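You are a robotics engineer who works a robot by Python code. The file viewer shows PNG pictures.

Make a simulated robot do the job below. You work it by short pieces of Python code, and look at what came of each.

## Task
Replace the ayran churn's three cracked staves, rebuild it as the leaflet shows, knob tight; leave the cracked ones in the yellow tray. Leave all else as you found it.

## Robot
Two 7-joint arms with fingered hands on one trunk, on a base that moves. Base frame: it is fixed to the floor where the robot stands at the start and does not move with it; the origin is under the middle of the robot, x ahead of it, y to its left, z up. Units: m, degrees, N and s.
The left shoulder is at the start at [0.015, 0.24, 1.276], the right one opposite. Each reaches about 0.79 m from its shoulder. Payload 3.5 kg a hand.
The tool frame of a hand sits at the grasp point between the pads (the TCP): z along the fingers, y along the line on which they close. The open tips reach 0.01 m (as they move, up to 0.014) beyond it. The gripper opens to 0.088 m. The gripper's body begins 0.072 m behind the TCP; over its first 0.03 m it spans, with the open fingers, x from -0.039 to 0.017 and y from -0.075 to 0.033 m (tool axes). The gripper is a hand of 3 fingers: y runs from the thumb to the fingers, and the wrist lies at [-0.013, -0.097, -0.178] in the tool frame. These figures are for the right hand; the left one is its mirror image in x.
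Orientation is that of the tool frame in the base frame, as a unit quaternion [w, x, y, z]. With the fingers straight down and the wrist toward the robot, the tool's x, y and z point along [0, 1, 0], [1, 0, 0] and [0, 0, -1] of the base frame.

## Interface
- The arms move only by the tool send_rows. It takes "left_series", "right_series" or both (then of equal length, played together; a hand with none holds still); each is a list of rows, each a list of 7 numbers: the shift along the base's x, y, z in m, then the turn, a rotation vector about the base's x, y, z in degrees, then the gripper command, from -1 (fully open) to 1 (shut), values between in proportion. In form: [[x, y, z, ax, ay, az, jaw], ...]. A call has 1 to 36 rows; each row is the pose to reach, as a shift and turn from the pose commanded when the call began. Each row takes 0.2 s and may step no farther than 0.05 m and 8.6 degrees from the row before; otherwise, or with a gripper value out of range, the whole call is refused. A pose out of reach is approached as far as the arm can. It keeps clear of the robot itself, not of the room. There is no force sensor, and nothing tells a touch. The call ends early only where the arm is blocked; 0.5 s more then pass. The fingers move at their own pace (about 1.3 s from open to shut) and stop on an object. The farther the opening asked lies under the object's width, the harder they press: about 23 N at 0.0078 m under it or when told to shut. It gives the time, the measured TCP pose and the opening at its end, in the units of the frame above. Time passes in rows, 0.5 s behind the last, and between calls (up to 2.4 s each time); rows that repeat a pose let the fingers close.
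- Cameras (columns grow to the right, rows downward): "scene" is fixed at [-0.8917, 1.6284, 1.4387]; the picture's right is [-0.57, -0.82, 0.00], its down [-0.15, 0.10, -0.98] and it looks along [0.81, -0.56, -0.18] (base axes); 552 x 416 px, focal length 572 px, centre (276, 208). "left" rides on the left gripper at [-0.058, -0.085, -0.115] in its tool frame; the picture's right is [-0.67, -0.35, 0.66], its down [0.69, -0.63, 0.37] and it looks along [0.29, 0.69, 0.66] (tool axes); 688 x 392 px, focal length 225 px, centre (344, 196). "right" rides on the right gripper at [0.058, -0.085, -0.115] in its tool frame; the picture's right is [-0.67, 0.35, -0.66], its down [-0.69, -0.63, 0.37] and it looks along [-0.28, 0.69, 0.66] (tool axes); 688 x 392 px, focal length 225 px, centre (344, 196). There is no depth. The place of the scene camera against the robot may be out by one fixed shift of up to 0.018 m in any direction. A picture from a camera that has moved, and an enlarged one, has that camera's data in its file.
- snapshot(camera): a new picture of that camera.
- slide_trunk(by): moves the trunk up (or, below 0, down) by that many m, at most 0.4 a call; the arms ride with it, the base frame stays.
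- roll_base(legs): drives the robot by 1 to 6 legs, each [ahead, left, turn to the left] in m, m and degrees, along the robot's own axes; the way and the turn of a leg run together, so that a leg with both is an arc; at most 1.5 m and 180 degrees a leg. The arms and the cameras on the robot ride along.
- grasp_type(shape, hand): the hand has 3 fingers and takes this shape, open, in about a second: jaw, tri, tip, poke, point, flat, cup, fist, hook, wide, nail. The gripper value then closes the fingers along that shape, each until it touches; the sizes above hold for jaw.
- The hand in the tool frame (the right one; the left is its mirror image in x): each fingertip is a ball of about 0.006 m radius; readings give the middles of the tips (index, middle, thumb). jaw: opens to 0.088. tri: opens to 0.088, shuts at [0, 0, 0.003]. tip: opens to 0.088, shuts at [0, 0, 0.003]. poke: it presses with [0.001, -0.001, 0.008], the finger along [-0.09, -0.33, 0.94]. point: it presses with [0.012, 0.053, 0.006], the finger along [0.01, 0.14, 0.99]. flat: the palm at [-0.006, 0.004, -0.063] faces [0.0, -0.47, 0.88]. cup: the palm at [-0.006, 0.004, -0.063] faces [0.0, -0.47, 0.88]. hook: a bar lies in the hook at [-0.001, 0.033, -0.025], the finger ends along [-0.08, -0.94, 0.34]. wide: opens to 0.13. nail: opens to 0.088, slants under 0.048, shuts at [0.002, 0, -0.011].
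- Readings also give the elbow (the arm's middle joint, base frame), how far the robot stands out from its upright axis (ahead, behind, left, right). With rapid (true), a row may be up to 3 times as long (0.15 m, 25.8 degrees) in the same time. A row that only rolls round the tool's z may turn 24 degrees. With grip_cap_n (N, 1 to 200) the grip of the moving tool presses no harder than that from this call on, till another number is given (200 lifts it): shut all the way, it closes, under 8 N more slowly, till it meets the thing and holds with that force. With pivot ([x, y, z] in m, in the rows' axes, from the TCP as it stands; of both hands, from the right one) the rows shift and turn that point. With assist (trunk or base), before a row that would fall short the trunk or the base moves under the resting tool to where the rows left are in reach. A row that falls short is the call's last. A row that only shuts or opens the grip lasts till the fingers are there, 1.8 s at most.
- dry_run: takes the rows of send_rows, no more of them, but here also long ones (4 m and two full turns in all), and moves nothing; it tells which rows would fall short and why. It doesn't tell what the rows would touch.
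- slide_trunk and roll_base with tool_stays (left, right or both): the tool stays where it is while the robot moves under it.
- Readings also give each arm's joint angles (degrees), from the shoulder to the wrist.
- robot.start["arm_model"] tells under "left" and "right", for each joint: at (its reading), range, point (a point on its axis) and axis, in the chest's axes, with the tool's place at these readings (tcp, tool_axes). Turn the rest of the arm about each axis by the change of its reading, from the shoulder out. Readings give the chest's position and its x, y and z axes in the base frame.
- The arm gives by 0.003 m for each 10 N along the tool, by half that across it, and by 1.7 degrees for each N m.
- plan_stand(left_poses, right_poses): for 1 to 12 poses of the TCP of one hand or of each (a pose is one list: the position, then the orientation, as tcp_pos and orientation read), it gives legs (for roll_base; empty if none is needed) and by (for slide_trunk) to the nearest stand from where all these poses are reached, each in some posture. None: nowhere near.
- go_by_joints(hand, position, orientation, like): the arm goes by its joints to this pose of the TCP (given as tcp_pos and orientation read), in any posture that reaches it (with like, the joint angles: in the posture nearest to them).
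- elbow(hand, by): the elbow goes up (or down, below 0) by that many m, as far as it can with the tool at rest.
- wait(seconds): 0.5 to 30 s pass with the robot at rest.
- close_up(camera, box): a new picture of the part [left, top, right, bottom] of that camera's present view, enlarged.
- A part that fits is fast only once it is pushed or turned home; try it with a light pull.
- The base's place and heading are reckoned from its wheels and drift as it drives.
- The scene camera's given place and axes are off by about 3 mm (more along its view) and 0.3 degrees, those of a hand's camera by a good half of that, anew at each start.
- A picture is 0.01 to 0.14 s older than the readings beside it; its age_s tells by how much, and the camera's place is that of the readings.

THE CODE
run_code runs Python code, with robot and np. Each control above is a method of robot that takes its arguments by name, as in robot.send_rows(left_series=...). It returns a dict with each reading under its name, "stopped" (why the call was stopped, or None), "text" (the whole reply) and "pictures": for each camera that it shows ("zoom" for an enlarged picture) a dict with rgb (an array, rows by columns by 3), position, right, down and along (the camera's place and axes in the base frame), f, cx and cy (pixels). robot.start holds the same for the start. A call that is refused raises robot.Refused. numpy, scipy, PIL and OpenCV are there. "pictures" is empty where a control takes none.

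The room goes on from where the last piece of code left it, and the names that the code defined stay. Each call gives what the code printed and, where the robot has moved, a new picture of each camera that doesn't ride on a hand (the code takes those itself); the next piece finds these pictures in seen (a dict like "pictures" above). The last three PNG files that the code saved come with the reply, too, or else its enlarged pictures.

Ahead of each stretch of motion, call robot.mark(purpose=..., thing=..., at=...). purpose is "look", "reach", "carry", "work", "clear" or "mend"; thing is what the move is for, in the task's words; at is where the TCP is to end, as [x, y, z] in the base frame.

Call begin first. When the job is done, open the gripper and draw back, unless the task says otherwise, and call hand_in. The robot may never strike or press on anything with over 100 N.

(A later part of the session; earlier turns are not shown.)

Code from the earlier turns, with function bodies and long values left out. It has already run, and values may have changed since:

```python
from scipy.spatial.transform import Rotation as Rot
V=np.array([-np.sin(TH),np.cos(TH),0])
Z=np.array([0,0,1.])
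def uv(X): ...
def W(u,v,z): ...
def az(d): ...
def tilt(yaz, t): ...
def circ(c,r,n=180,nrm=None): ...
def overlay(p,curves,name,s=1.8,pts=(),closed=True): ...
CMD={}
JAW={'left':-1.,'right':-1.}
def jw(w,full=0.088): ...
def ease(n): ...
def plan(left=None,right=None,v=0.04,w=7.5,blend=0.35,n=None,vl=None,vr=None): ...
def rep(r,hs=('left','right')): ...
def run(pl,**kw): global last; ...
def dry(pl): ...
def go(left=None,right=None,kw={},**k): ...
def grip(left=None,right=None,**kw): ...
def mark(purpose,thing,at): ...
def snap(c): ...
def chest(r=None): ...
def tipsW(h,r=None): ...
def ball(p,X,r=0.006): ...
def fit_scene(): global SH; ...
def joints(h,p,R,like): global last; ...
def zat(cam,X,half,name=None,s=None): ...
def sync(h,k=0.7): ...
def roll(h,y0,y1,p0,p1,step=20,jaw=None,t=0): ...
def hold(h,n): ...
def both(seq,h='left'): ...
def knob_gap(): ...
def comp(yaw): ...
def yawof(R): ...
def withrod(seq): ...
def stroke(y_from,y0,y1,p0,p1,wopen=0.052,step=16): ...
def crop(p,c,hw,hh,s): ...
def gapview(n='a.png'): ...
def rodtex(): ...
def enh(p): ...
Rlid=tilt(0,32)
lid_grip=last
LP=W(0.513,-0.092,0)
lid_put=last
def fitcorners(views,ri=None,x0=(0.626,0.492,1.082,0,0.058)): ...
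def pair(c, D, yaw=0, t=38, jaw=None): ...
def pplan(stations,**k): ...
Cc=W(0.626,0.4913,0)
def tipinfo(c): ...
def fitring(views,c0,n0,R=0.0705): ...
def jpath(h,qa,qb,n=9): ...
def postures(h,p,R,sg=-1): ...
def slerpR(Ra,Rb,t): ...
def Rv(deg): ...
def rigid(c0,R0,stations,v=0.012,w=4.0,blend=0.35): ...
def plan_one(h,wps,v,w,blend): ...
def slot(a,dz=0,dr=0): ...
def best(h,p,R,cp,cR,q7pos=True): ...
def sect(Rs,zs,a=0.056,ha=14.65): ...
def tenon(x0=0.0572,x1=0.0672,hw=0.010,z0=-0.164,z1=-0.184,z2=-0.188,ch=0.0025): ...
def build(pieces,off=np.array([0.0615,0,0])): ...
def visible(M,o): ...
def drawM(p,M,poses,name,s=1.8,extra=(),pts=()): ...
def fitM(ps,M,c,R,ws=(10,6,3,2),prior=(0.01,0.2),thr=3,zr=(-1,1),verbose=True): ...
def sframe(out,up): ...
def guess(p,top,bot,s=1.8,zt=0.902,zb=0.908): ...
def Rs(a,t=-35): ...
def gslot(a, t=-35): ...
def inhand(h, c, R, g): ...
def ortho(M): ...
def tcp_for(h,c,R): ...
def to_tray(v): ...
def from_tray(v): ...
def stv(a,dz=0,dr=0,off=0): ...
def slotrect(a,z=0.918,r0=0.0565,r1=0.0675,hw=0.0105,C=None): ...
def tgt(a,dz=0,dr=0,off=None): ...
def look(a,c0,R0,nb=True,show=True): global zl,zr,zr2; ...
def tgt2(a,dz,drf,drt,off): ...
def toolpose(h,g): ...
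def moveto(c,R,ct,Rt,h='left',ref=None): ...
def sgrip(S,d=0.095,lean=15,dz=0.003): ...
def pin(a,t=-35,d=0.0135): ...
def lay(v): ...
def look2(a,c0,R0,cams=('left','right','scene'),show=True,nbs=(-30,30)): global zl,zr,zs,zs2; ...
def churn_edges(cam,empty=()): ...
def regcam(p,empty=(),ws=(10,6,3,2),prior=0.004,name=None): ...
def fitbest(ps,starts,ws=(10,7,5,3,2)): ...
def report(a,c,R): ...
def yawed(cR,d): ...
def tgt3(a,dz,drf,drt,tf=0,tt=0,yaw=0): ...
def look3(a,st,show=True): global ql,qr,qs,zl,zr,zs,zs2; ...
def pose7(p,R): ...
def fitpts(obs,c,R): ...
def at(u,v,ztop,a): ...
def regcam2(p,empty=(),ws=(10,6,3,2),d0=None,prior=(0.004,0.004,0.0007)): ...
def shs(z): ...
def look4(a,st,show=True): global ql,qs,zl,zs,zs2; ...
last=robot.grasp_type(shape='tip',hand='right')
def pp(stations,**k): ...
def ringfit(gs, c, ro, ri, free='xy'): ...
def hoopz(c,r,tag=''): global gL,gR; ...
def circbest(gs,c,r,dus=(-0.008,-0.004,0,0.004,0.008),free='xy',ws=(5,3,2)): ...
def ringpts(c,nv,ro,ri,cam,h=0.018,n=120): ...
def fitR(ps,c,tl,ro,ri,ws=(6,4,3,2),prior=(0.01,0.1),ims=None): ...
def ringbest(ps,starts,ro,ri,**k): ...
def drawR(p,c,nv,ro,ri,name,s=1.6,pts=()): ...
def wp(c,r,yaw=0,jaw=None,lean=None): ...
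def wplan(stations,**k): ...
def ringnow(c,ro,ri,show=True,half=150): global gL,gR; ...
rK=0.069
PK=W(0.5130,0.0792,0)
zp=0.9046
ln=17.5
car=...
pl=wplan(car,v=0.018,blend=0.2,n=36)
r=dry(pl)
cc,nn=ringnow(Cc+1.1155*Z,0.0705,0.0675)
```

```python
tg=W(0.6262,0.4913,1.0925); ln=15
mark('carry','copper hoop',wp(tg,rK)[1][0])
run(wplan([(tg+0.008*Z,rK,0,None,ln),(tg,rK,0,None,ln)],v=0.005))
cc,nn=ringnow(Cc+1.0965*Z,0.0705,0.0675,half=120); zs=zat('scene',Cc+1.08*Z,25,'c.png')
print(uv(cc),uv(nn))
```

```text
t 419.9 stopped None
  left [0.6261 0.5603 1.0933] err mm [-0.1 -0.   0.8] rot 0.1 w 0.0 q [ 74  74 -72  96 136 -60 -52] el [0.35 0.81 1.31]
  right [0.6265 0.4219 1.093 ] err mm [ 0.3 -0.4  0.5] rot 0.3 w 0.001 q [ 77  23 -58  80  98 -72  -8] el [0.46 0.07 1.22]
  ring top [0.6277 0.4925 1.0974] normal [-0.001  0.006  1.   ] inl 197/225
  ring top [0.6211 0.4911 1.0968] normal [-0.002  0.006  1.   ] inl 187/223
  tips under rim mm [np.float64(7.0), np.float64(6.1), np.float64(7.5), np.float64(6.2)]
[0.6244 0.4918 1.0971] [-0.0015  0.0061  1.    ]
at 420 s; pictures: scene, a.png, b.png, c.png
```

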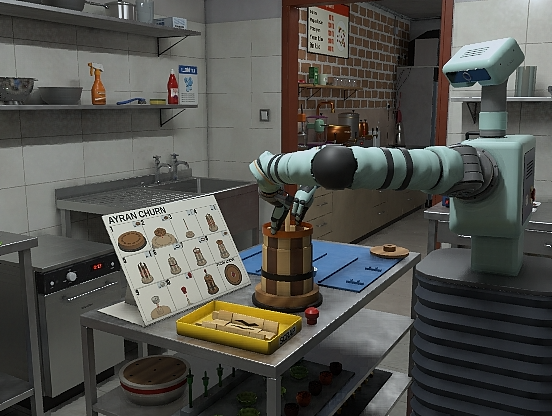

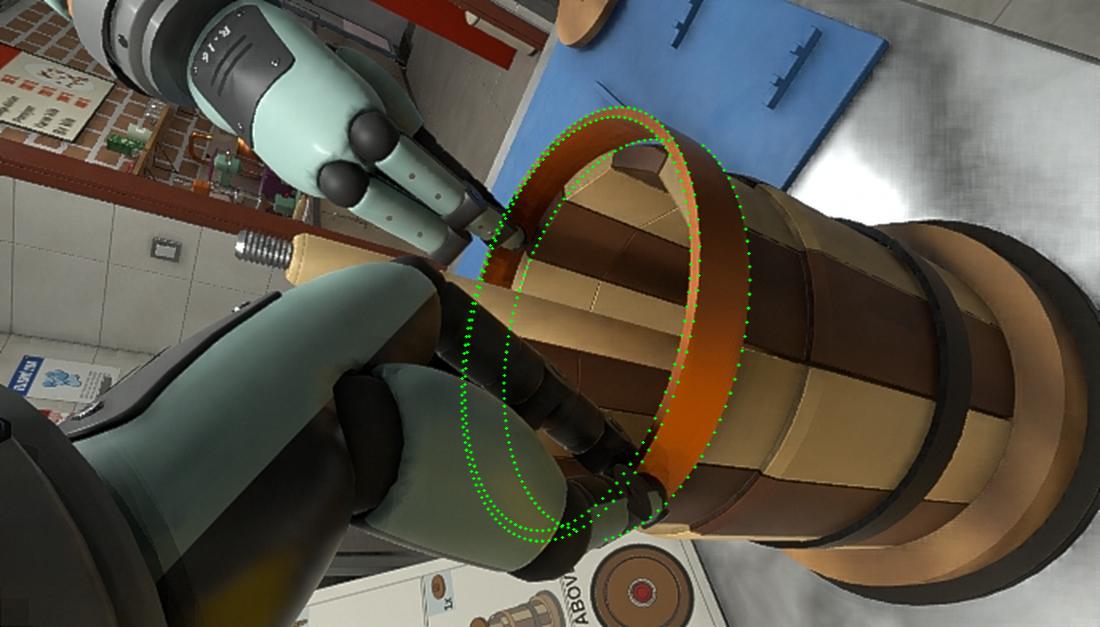

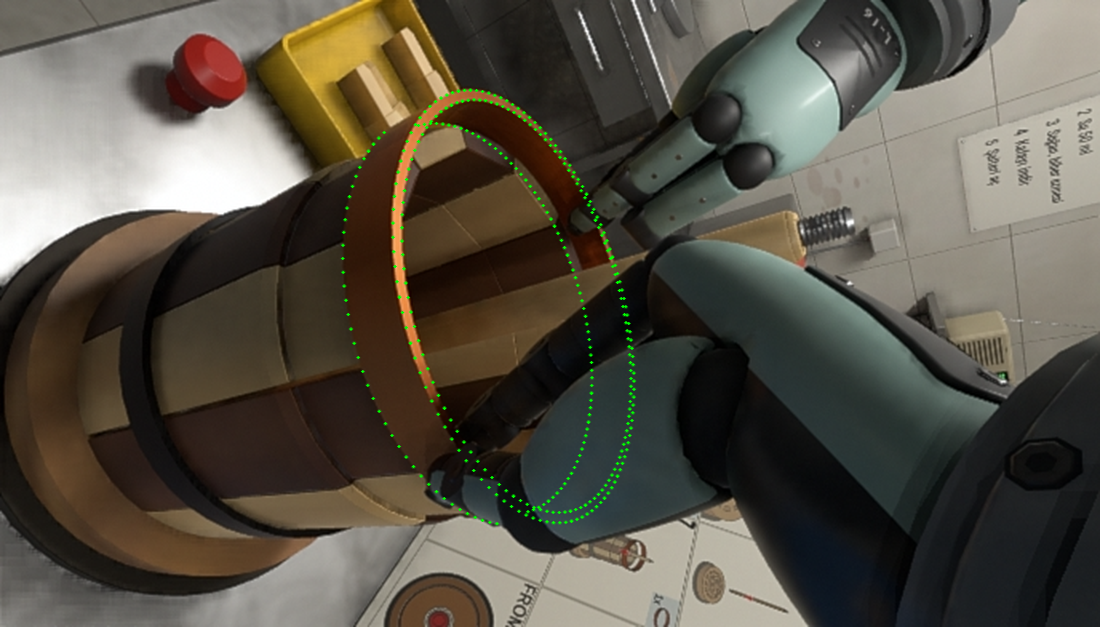

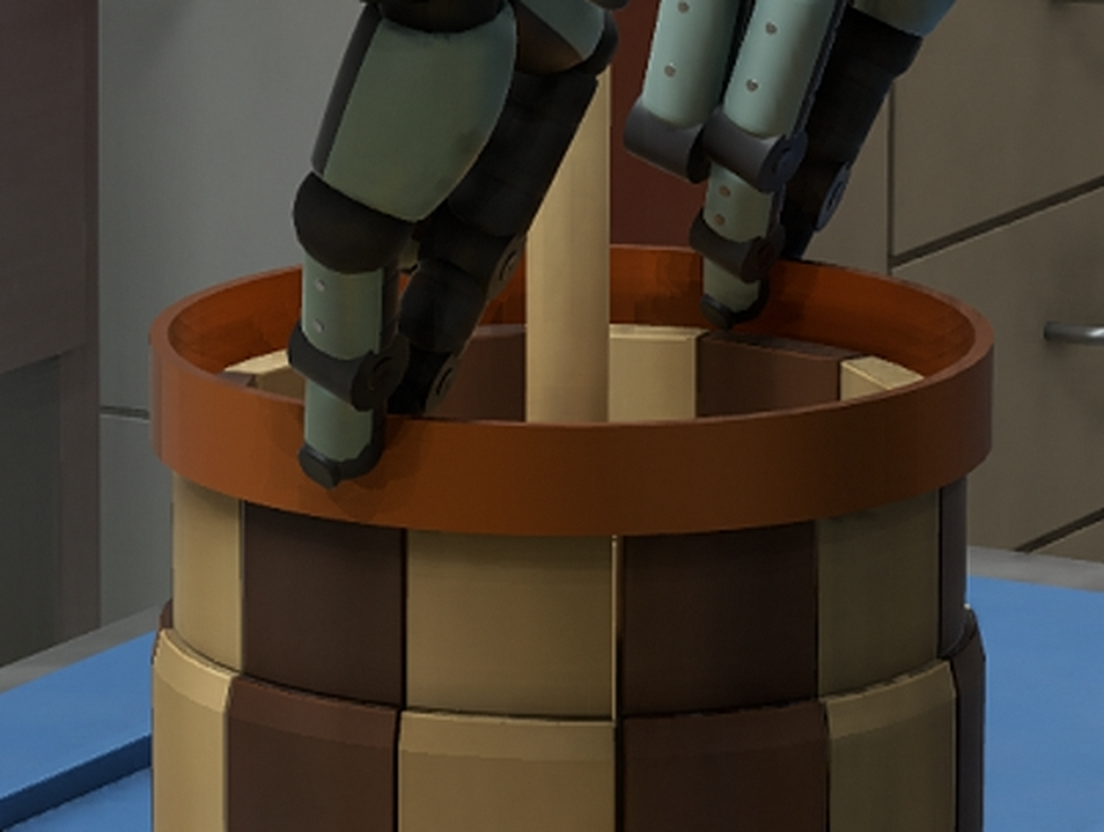

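```python
mark('clear','copper hoop',CMD['right'][0])
grip(left=jw(0.018),right=jw(0.018))
zs=zat('scene',Cc+1.06*Z,25,'c.png'); gL=zat('left',Cc+1.04*Z,120,'a.png'); gR=zat('right',Cc+1.04*Z,120,'b.png')
overlay(shs(zs),[circ(Cc+1.047*Z,0.0705),circ(Cc+1.065*Z,0.0705)],'c.png',2)
```

```text
t 421.4 stopped None
  left [0.6261 0.5598 1.0931] err mm [-0.1 -0.5  0.6] rot 0.1 w 0.0206 q [ 74  74 -72  96 136 -60 -52] el [0.35 0.81 1.31]
  right [0.6279 0.422  1.0908] err mm [ 1.7 -0.3 -1.7] rot 0.3 w 0.0198 q [ 77  23 -58  80  98 -72  -9] el [0.46 0.07 1.22]
at 422 s; pictures: scene, a.png, b.png, c.png
```

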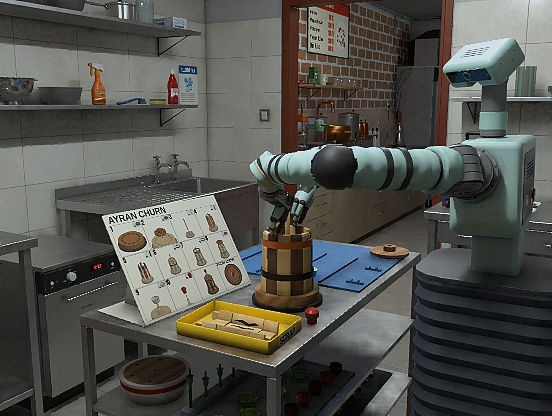

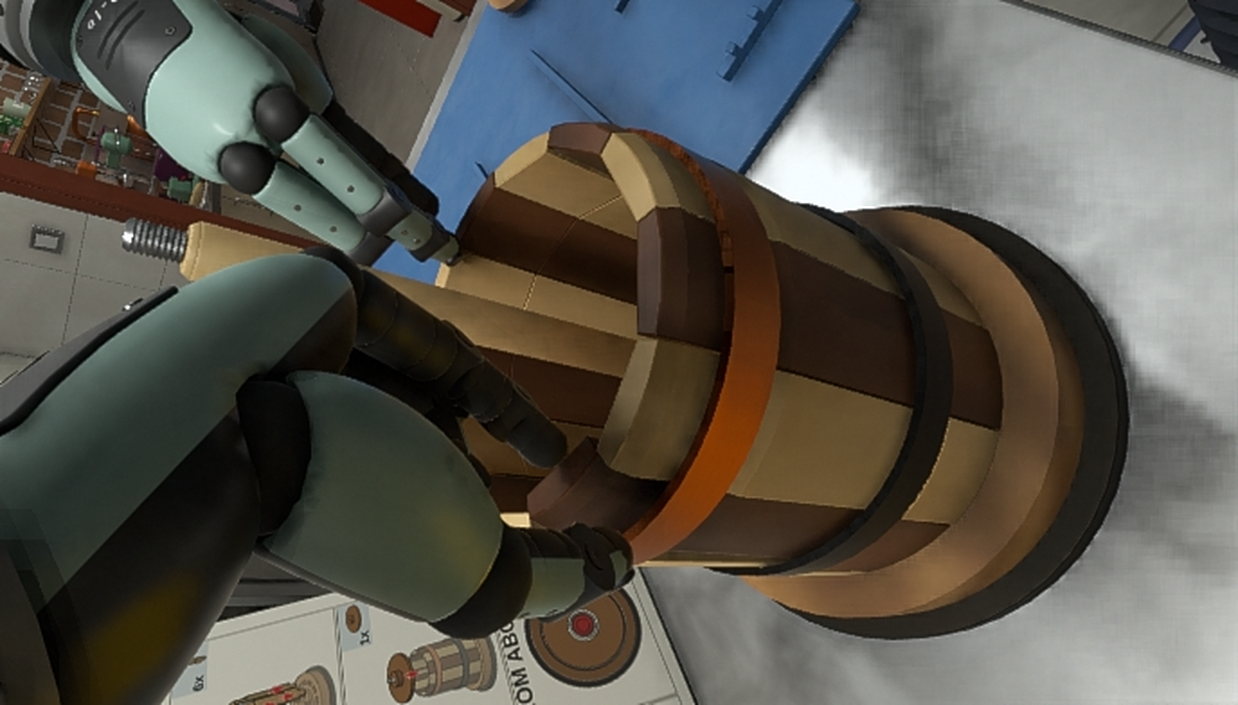

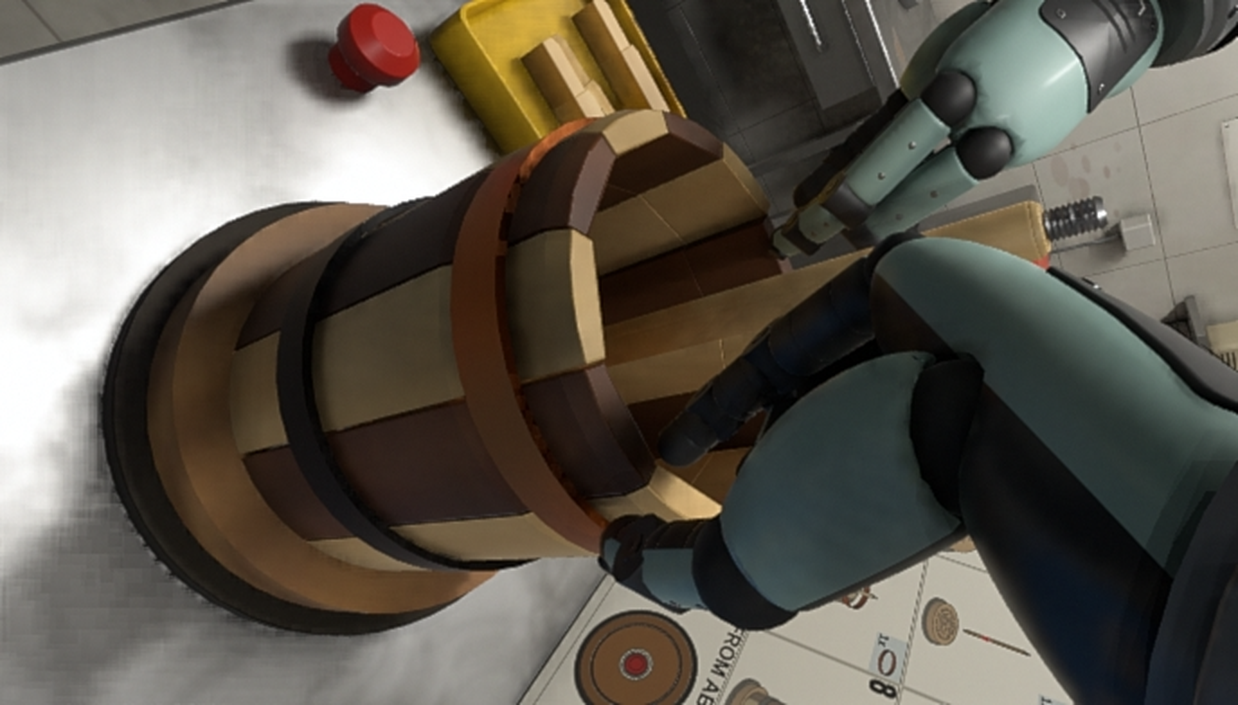

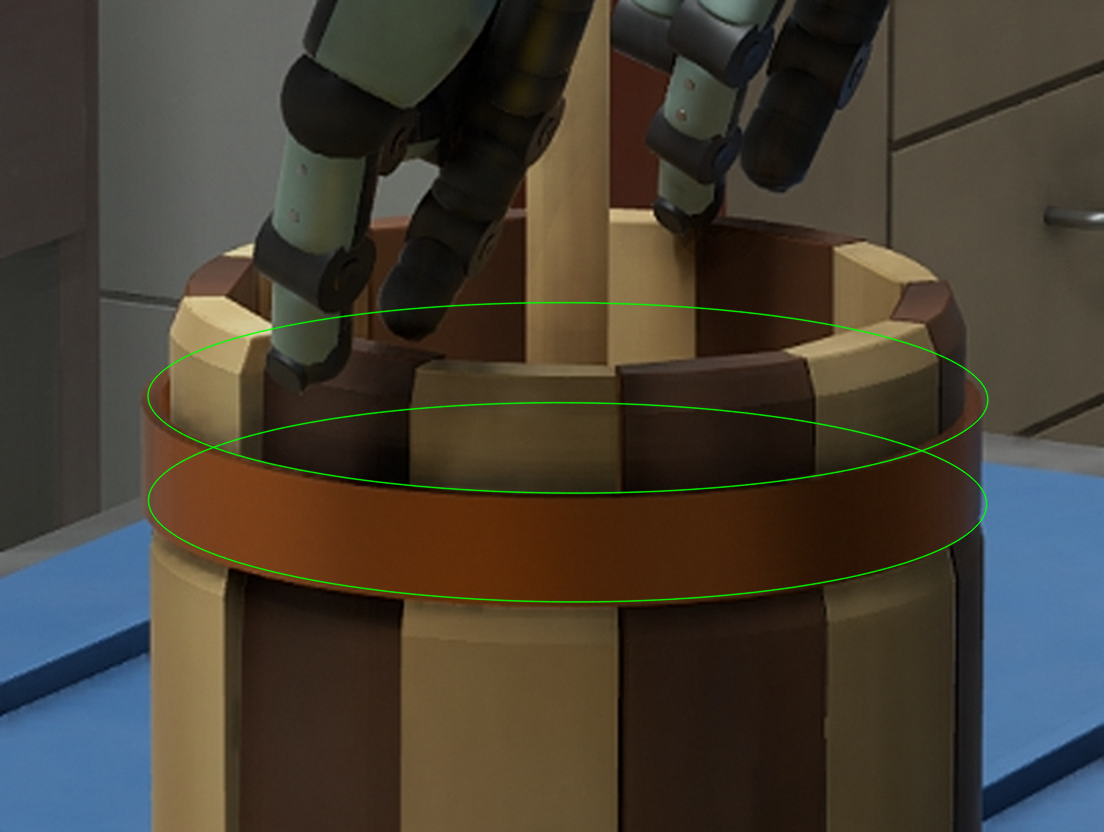

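```python
zs=zat('scene',Cc+1.07*Z,22,'c.png')
zL=zat('left',Cc+1.075*Z+az(100)*0.06,55,'a.png'); zR=zat('right',Cc+1.075*Z+az(100)*0.06,45,'b.png')
for h in('left','right'): print(h,[(np.linalg.norm((t-Cc)[:2]).round(4),round(float(t[2]),4)) for t in tipsW(h)])
```

```text
left [(np.float64(0.051), 1.0896), (np.float64(0.0717), 1.1356), (np.float64(0.0838), 1.0907)]
right [(np.float64(0.0522), 1.0874), (np.float64(0.0715), 1.1338), (np.float64(0.0844), 1.0888)]
at 422 s; pictures: c.png, a.png, b.png
```

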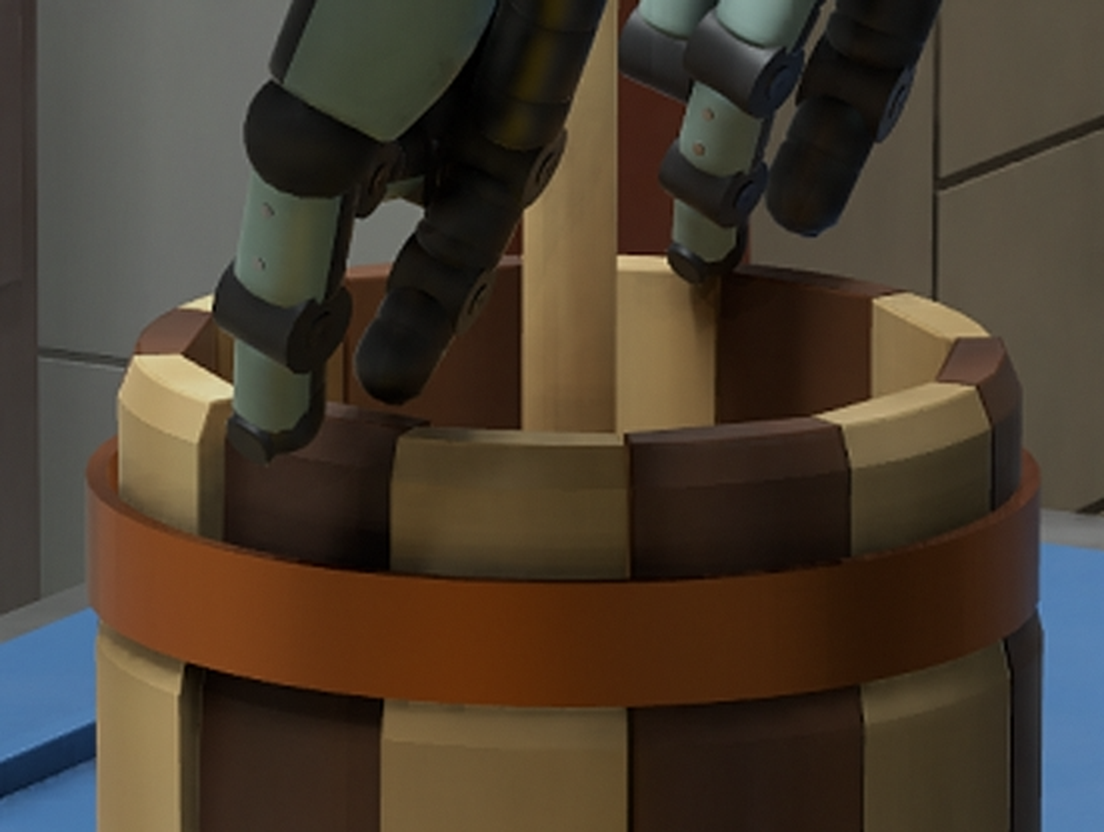

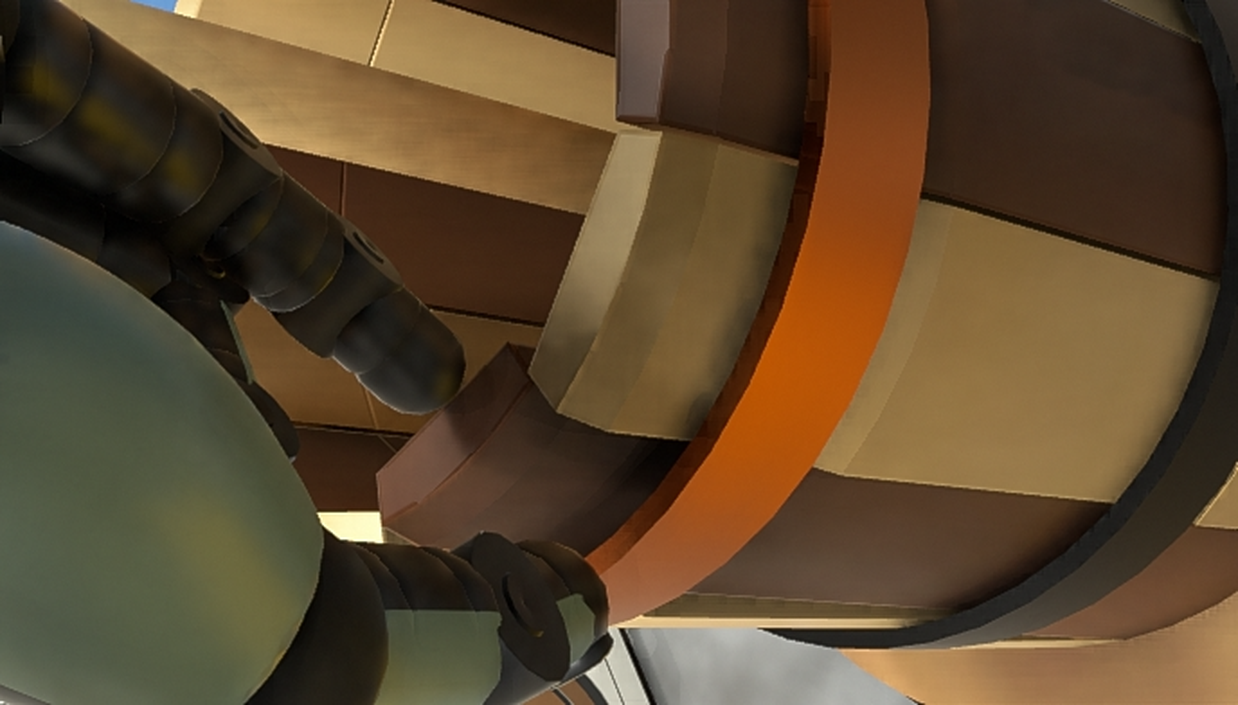

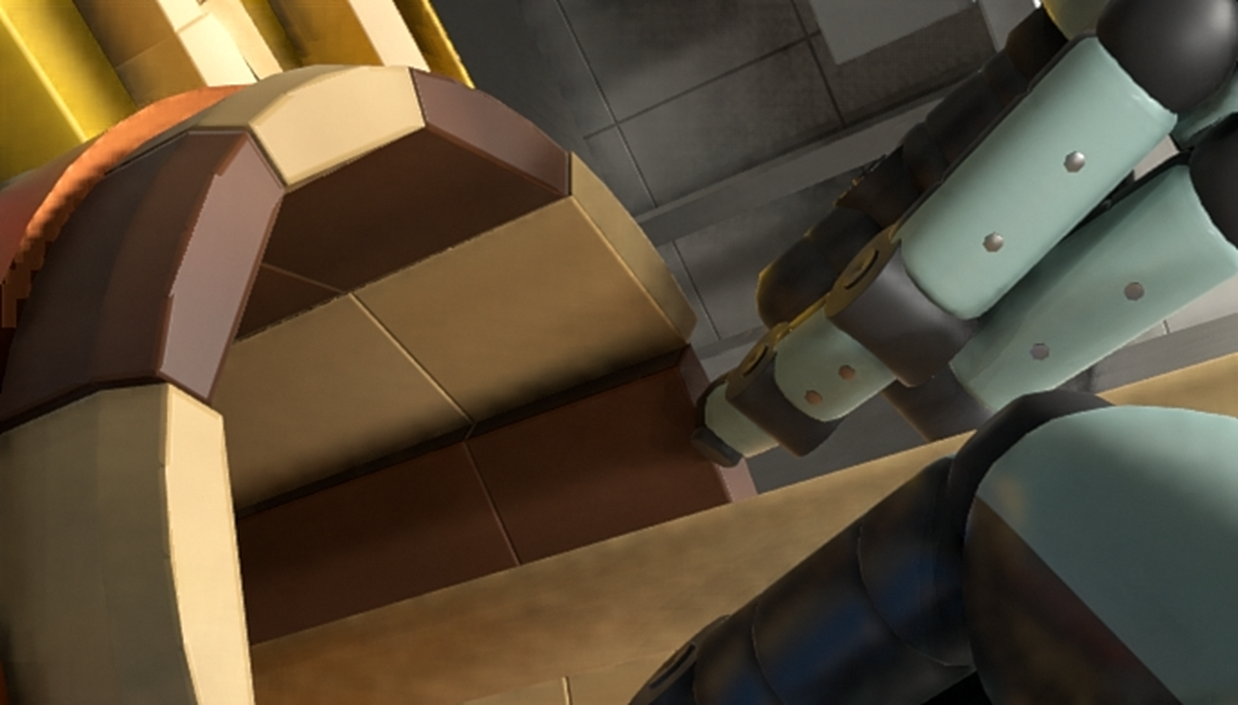

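```python
pl_,Rl_=CMD['left']
mark('mend','stave',pl_+0.008*az(85))
go(left=[(pl_+0.008*az(85),Rl_,None)],v=0.003)
zs=zat('scene',Cc+1.07*Z,22,'c.png')
zL=zat('left',Cc+1.075*Z+az(100)*0.06,55,'a.png'); zR=zat('right',Cc+1.075*Z+az(100)*0.06,45,'b.png')
for h in('left','right'): print(h,[(np.linalg.norm((t-Cc)[:2]).round(4),round(float(t[2]),4)) for t in tipsW(h)])
```

```text
t 422.5 stopped None
  left [0.6274 0.5665 1.0931] err mm [ 0.5 -1.8  0.6] rot 0.2 w 0.0185 q [ 73  74 -72  96 137 -61 -53] el [0.34 0.81 1.3 ]
left [(np.float64(0.0601), 1.0896), (np.float64(0.0779), 1.1327), (np.float64(0.0905), 1.0907)]
right [(np.float64(0.0547), 1.0868), (np.float64(0.0728), 1.1306), (np.float64(0.0846), 1.089)]
at 422 s; pictures: scene, c.png, a.png, b.png
```

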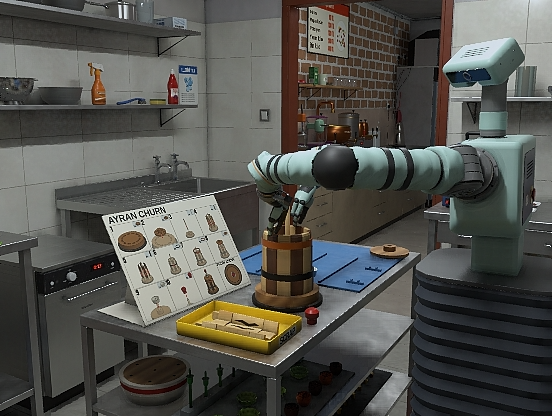

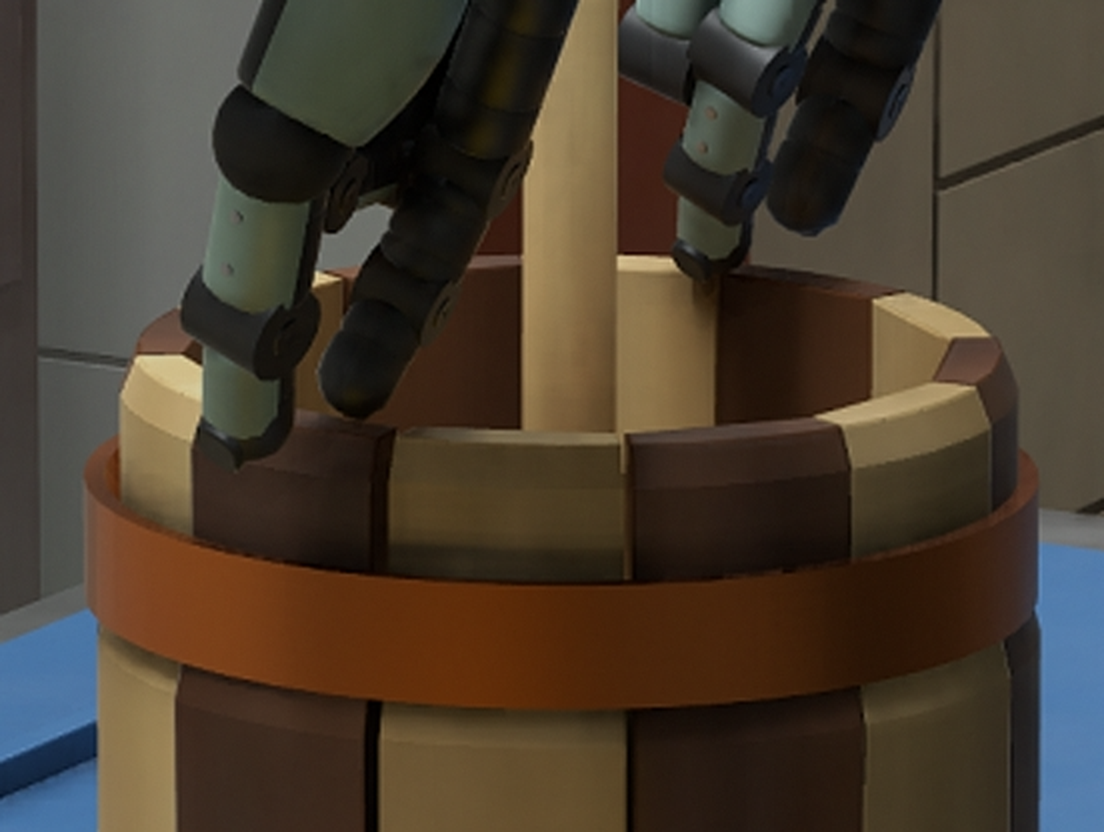

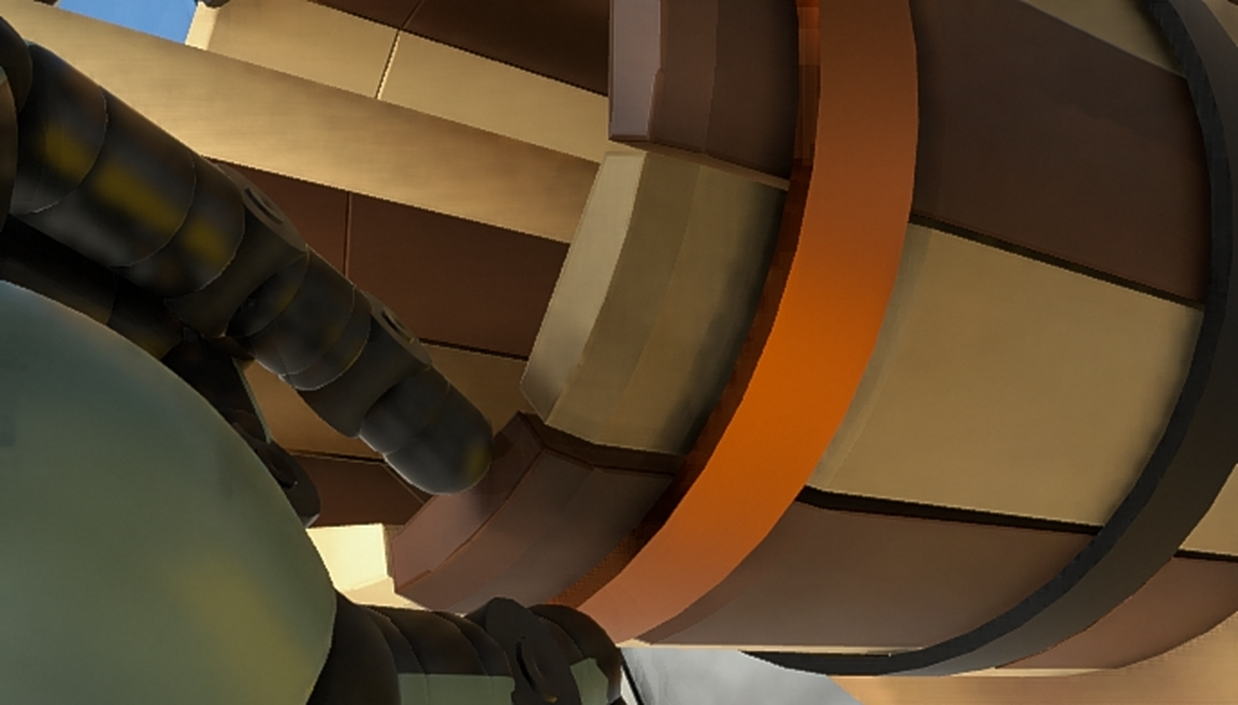

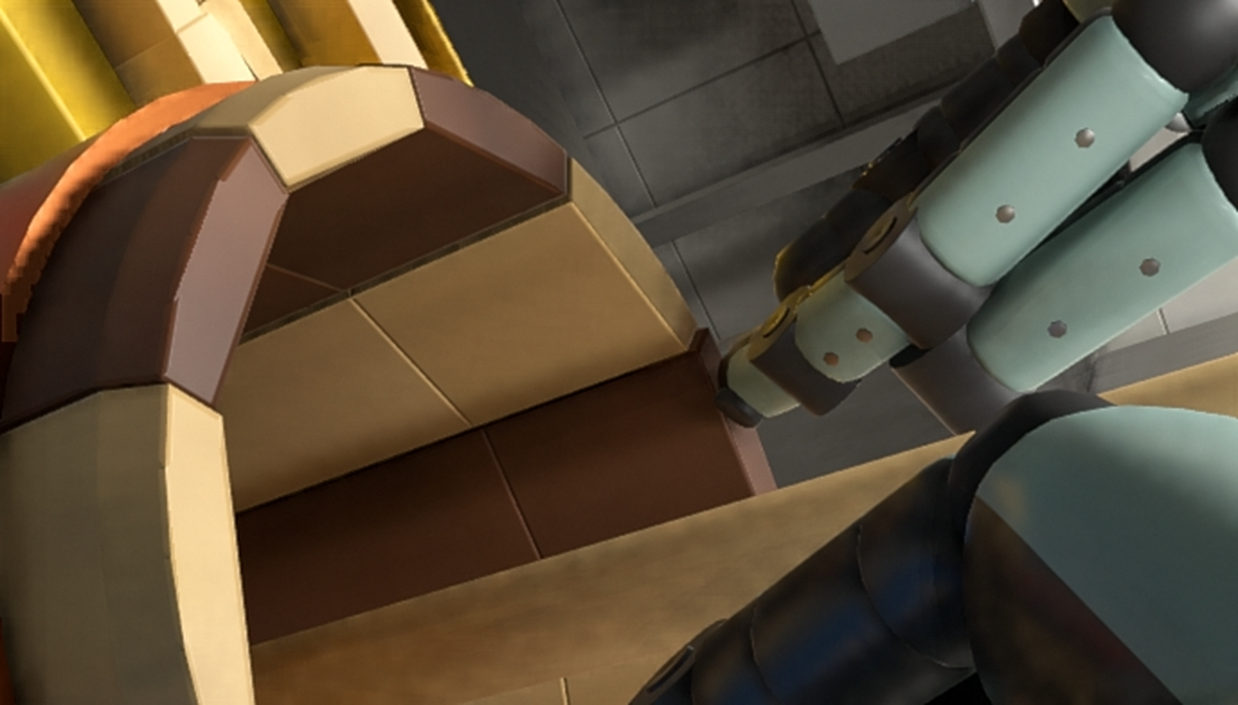

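```python
sync('left',0.5); sync('right',0.5)
pl_,Rl_=CMD['left']; pr_,Rr_=CMD['right']
LW=W(0.52,0.615,1.10)
L=[(pl_+0.022*Z,Rl_,None),(W(0.58,0.605,1.125),slerpR(Rl_,tilt(-45,0),0.45),None),(LW,tilt(-45,0),None)]
Rr=[(pr_+0.025*Z,Rr_,None),(W(0.60,0.33,1.125),slerpR(Rr_,Rlid,0.2),None),(W(0.54,0.05,1.05),slerpR(Rr_,Rlid,0.8),None),(LP+0.965*Z-0.012*V,Rlid,None)]
pl=plan(left=L,right=Rr,blend=0.3); r=dry(pl)
for a in pl['left'][:8]: print(uv(a[0]))
for a in pl['right'][:8]: print(uv(a[0]))
print(np.round(lid_put['right_joint angles']),np.round(lid_grip['right_joint angles']))
postures('right',LP+0.92*Z,Rlid)
```

```text
dry 17 every row is in reach
left fingertips at the last pose, as now bent (base frame): [[0.216, 0.775, 1.097], [0.2, 0.788, 1.14], [0.185, 0.785, 1.097]]
right fingertips at the last pose, as now bent (base frame): [[0.519, 0.138, 0.962], [0.515, 0.103, 0.996], [0.493, 0.124, 0.964]]
[0.6271 0.5674 1.103 ]
[0.6249 0.5692 1.1152]
[0.6179 0.5748 1.1168]
[0.6108 0.5804 1.1183]
[0.6037 0.5861 1.1199]
[0.5967 0.5917 1.1214]
[0.5896 0.5971 1.1227]
[0.5824 0.6015 1.1229]
[0.6268 0.4211 1.114 ]
[0.6175 0.3897 1.1197]
[0.6076 0.3558 1.1227]
[0.5985 0.3218 1.1216]
[0.5909 0.2876 1.1136]
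[0.5836 0.2532 1.1044]
[0.5762 0.2189 1.0953]
[0.5688 0.1846 1.0861]
[  2.  81. -30.  92. 138. -29. -14.] [ 81.  18. -67.  87.  63. -75. 122.]
   [  11   16   45   93   90 -116   18] m39 [ 0.21 -0.01  0.99]
   [ -1  34  24  92  97 -88  16] m51 [ 0.15 -0.09  1.03]
   [ -5  45  14  92 102 -74  14] m52 [ 0.14 -0.13  1.06]
   [  59    3  109   94   47 -150  -13] m14 [0.4  0.09 1.1 ]
   [  66    7  119   93   31 -143  -27] m21 [0.42 0.08 1.14]
   [ -5  71 -14  92 121 -41   0] m43 [ 0.15 -0.19  1.17]
   [  77   16  135   93    3 -127  -51] m12 [0.45 0.06 1.2 ]
   [  8  85 -40  93 148 -25 -24] m15 [ 0.18 -0.21  1.23]
   [  46   92  -93   94 -154  -22  -73] m9 [ 0.23 -0.2   1.28]
   [  76   87 -133   93 -119  -31  -96] m14 [ 0.28 -0.18  1.31]
at 422 s; pictures: scene
```

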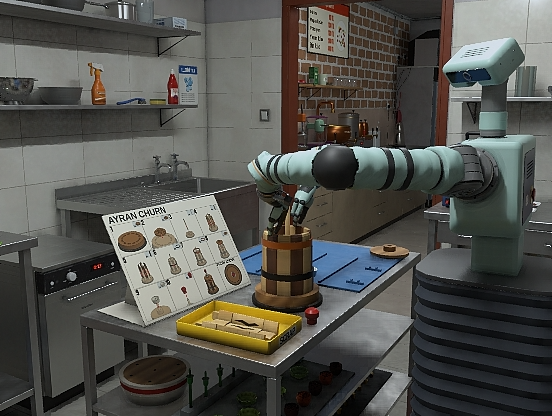

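```python
pl=plan(left=L,right=Rr,blend=0.3,vr=[0.012,0.042,0.042,0.04],vl=[0.012,0.02,0.02])
mark('reach','lid',Rr[-1][0]); run(pl)
last=robot.grasp_type(shape='jaw',hand='right'); JAW['right']=-1.
last=robot.grasp_type(shape='jaw',hand='left'); JAW['left']=-1.
rep(last)
gR=zat('right',LP+0.91*Z,110); gL=zat('left',Cc+1.1*Z,110,'b.png'); zs=zat('scene',Cc+1.10*Z,40,'c.png')
c1=circbest([gR],LP+0.9055*Z,0.0703,dus=(-0.004,0,0.004),free='xyz'); c2=circbest([gR],LP+0.924*Z,0.022,dus=(-0.004,0,0.004))
overlay(gR,[circ(c1,0.0703),circ(c2,0.022),circ(c2,0.0083)]+[ball(gR,t) for t in tipsW('right')],'a.png')
```

```text
t 427.5 stopped None
  left [0.5199 0.6139 1.1001] err mm [-0.1 -1.1  0.1] rot 0.3 w 0.017 q [ 76 100 -82 125 112 -43   5] el [0.23 0.86 1.36]
  right [ 0.512  -0.1033  0.9651] err mm [-1.   0.7  0.1] rot 0.3 w 0.0186 q [ -4  85 -19  96 136 -34  -7] el [ 0.15 -0.21  1.23]
t 429.9 stopped None
  left [0.5199 0.6139 1.1002] err mm [-0.1 -1.1  0.2] rot 0.3 w 0.0799 q [ 76 100 -82 125 112 -43   5] el [0.23 0.86 1.36]
  right [ 0.5119 -0.1034  0.9652] err mm [-1.1  0.6  0.2] rot 0.3 w 0.0791 q [ -4  85 -19  96 136 -34  -7] el [ 0.15 -0.21  1.23]
  uv [ 0.516  -0.0892  0.9076] r 0.0703 inl 146/151
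  uv [ 0.5165 -0.0888  0.924 ] r 0.0220 inl 69/86
at 436 s; pictures: scene, b.png, c.png, a.png
```

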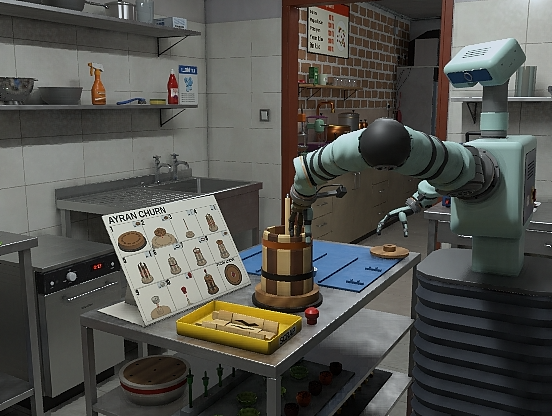

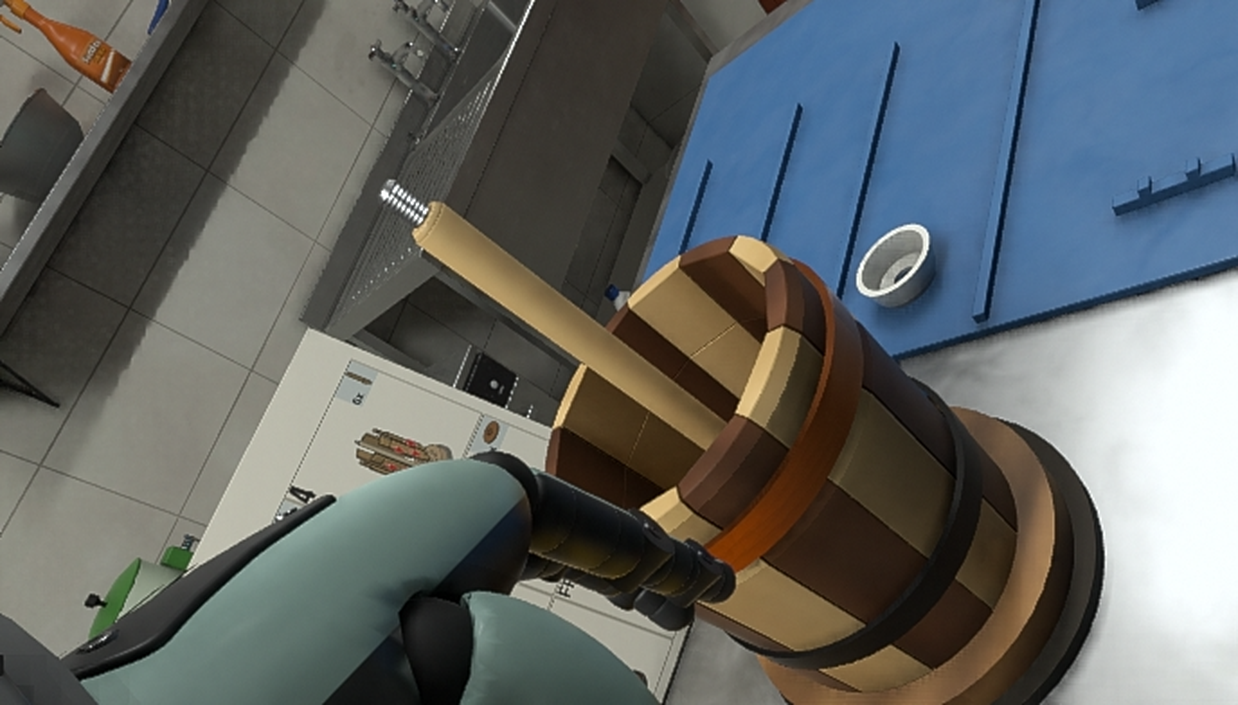

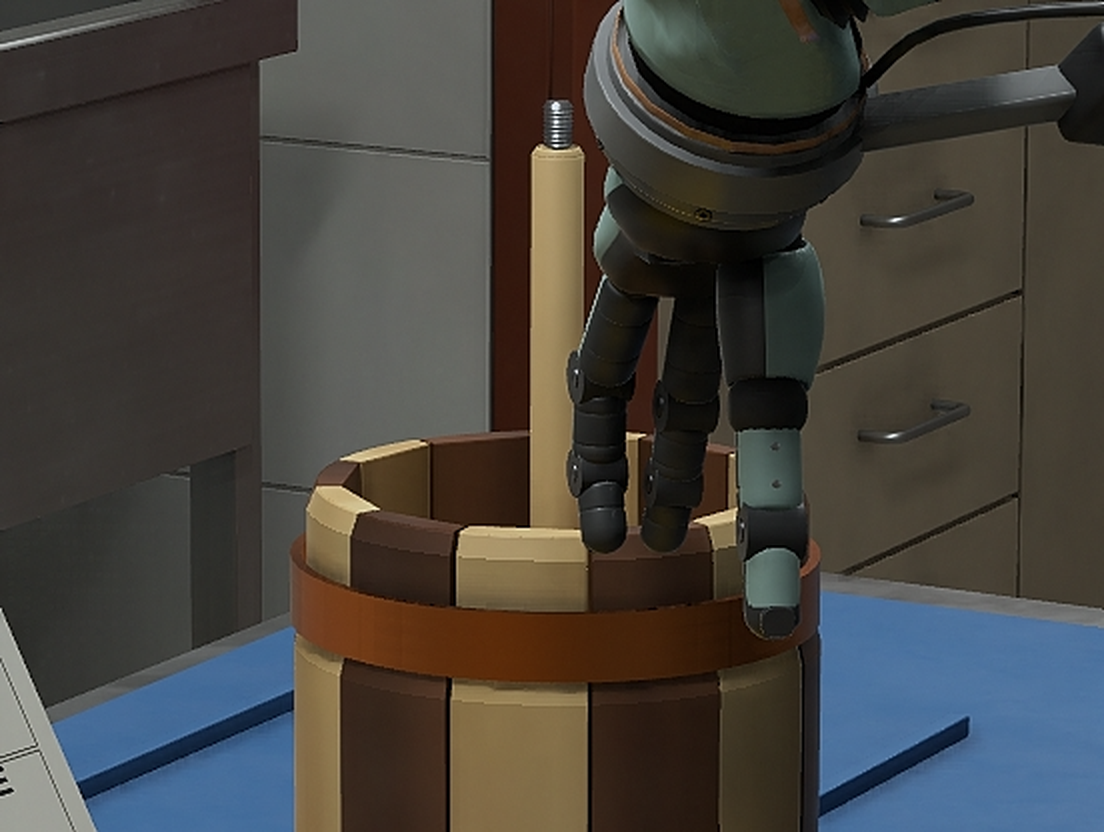

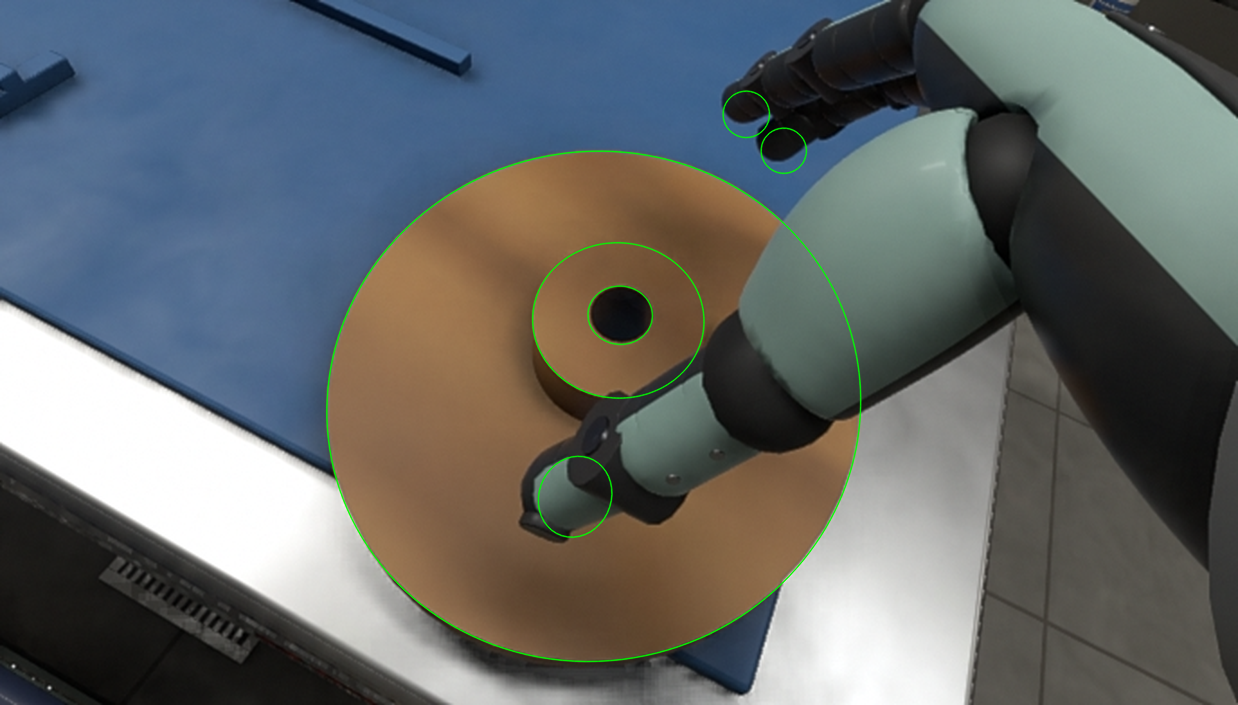

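```python
def rotv(ax,deg): return Rot.from_rotvec(np.array(ax)*np.radians(deg)).as_matrix()
sync('right',0.5)
Rl2=rotv(V,-2)@Rlid; pg=W(0.5140,-0.0905,0.9205)
mark('reach','lid',pg)
go(right=[(pg+0.015*Z-0.002*V,Rl2,jw(0.064)),(pg,Rl2,jw(0.058))],v=[0.015,0.007])
grip(right=1.0,grip_cap_n=22)
print(last['right_fingertips'],[uv(t) for t in tipsW('right')])
mark('carry','lid',pg+0.04*Z)
go(right=[(pg+0.04*Z,None,None)],v=0.01)
gR=zat('right',pg+0.025*Z,130,'a.png'); zs=zat('scene',pg+0.025*Z,25,'c.png')
```

```text
t 438.3 stopped None
  right [ 0.5128 -0.0904  0.9218] err mm [-1.2  0.1  1.3] rot 0.5 w 0.0571 q [ -2  78 -22  93 131 -32 -10] el [ 0.15 -0.2   1.19]
t 440.5 stopped None
  right [ 0.5126 -0.0905  0.9218] err mm [-1.4 -0.   1.3] rot 0.5 w 0.0352 q [ -2  78 -22  93 131 -32 -10] el [ 0.15 -0.2   1.19]
[[0.0058, 0.0252, 0.0032], [-0.0099, 0.0243, 0.0034], [0.0003, -0.0243, 0.0017]] [array([ 0.5378, -0.0839,  0.9229]), array([ 0.5371, -0.0971,  0.9143]), array([ 0.4883, -0.0894,  0.9199])]
t 442.4 stopped None
  right [ 0.5145 -0.091   0.9618] err mm [ 0.5 -0.5  1.3] rot 0.5 w 0.034 q [ -4  84 -19  98 133 -32  -6] el [ 0.15 -0.21  1.22]
at 446 s; pictures: scene, a.png, c.png
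```

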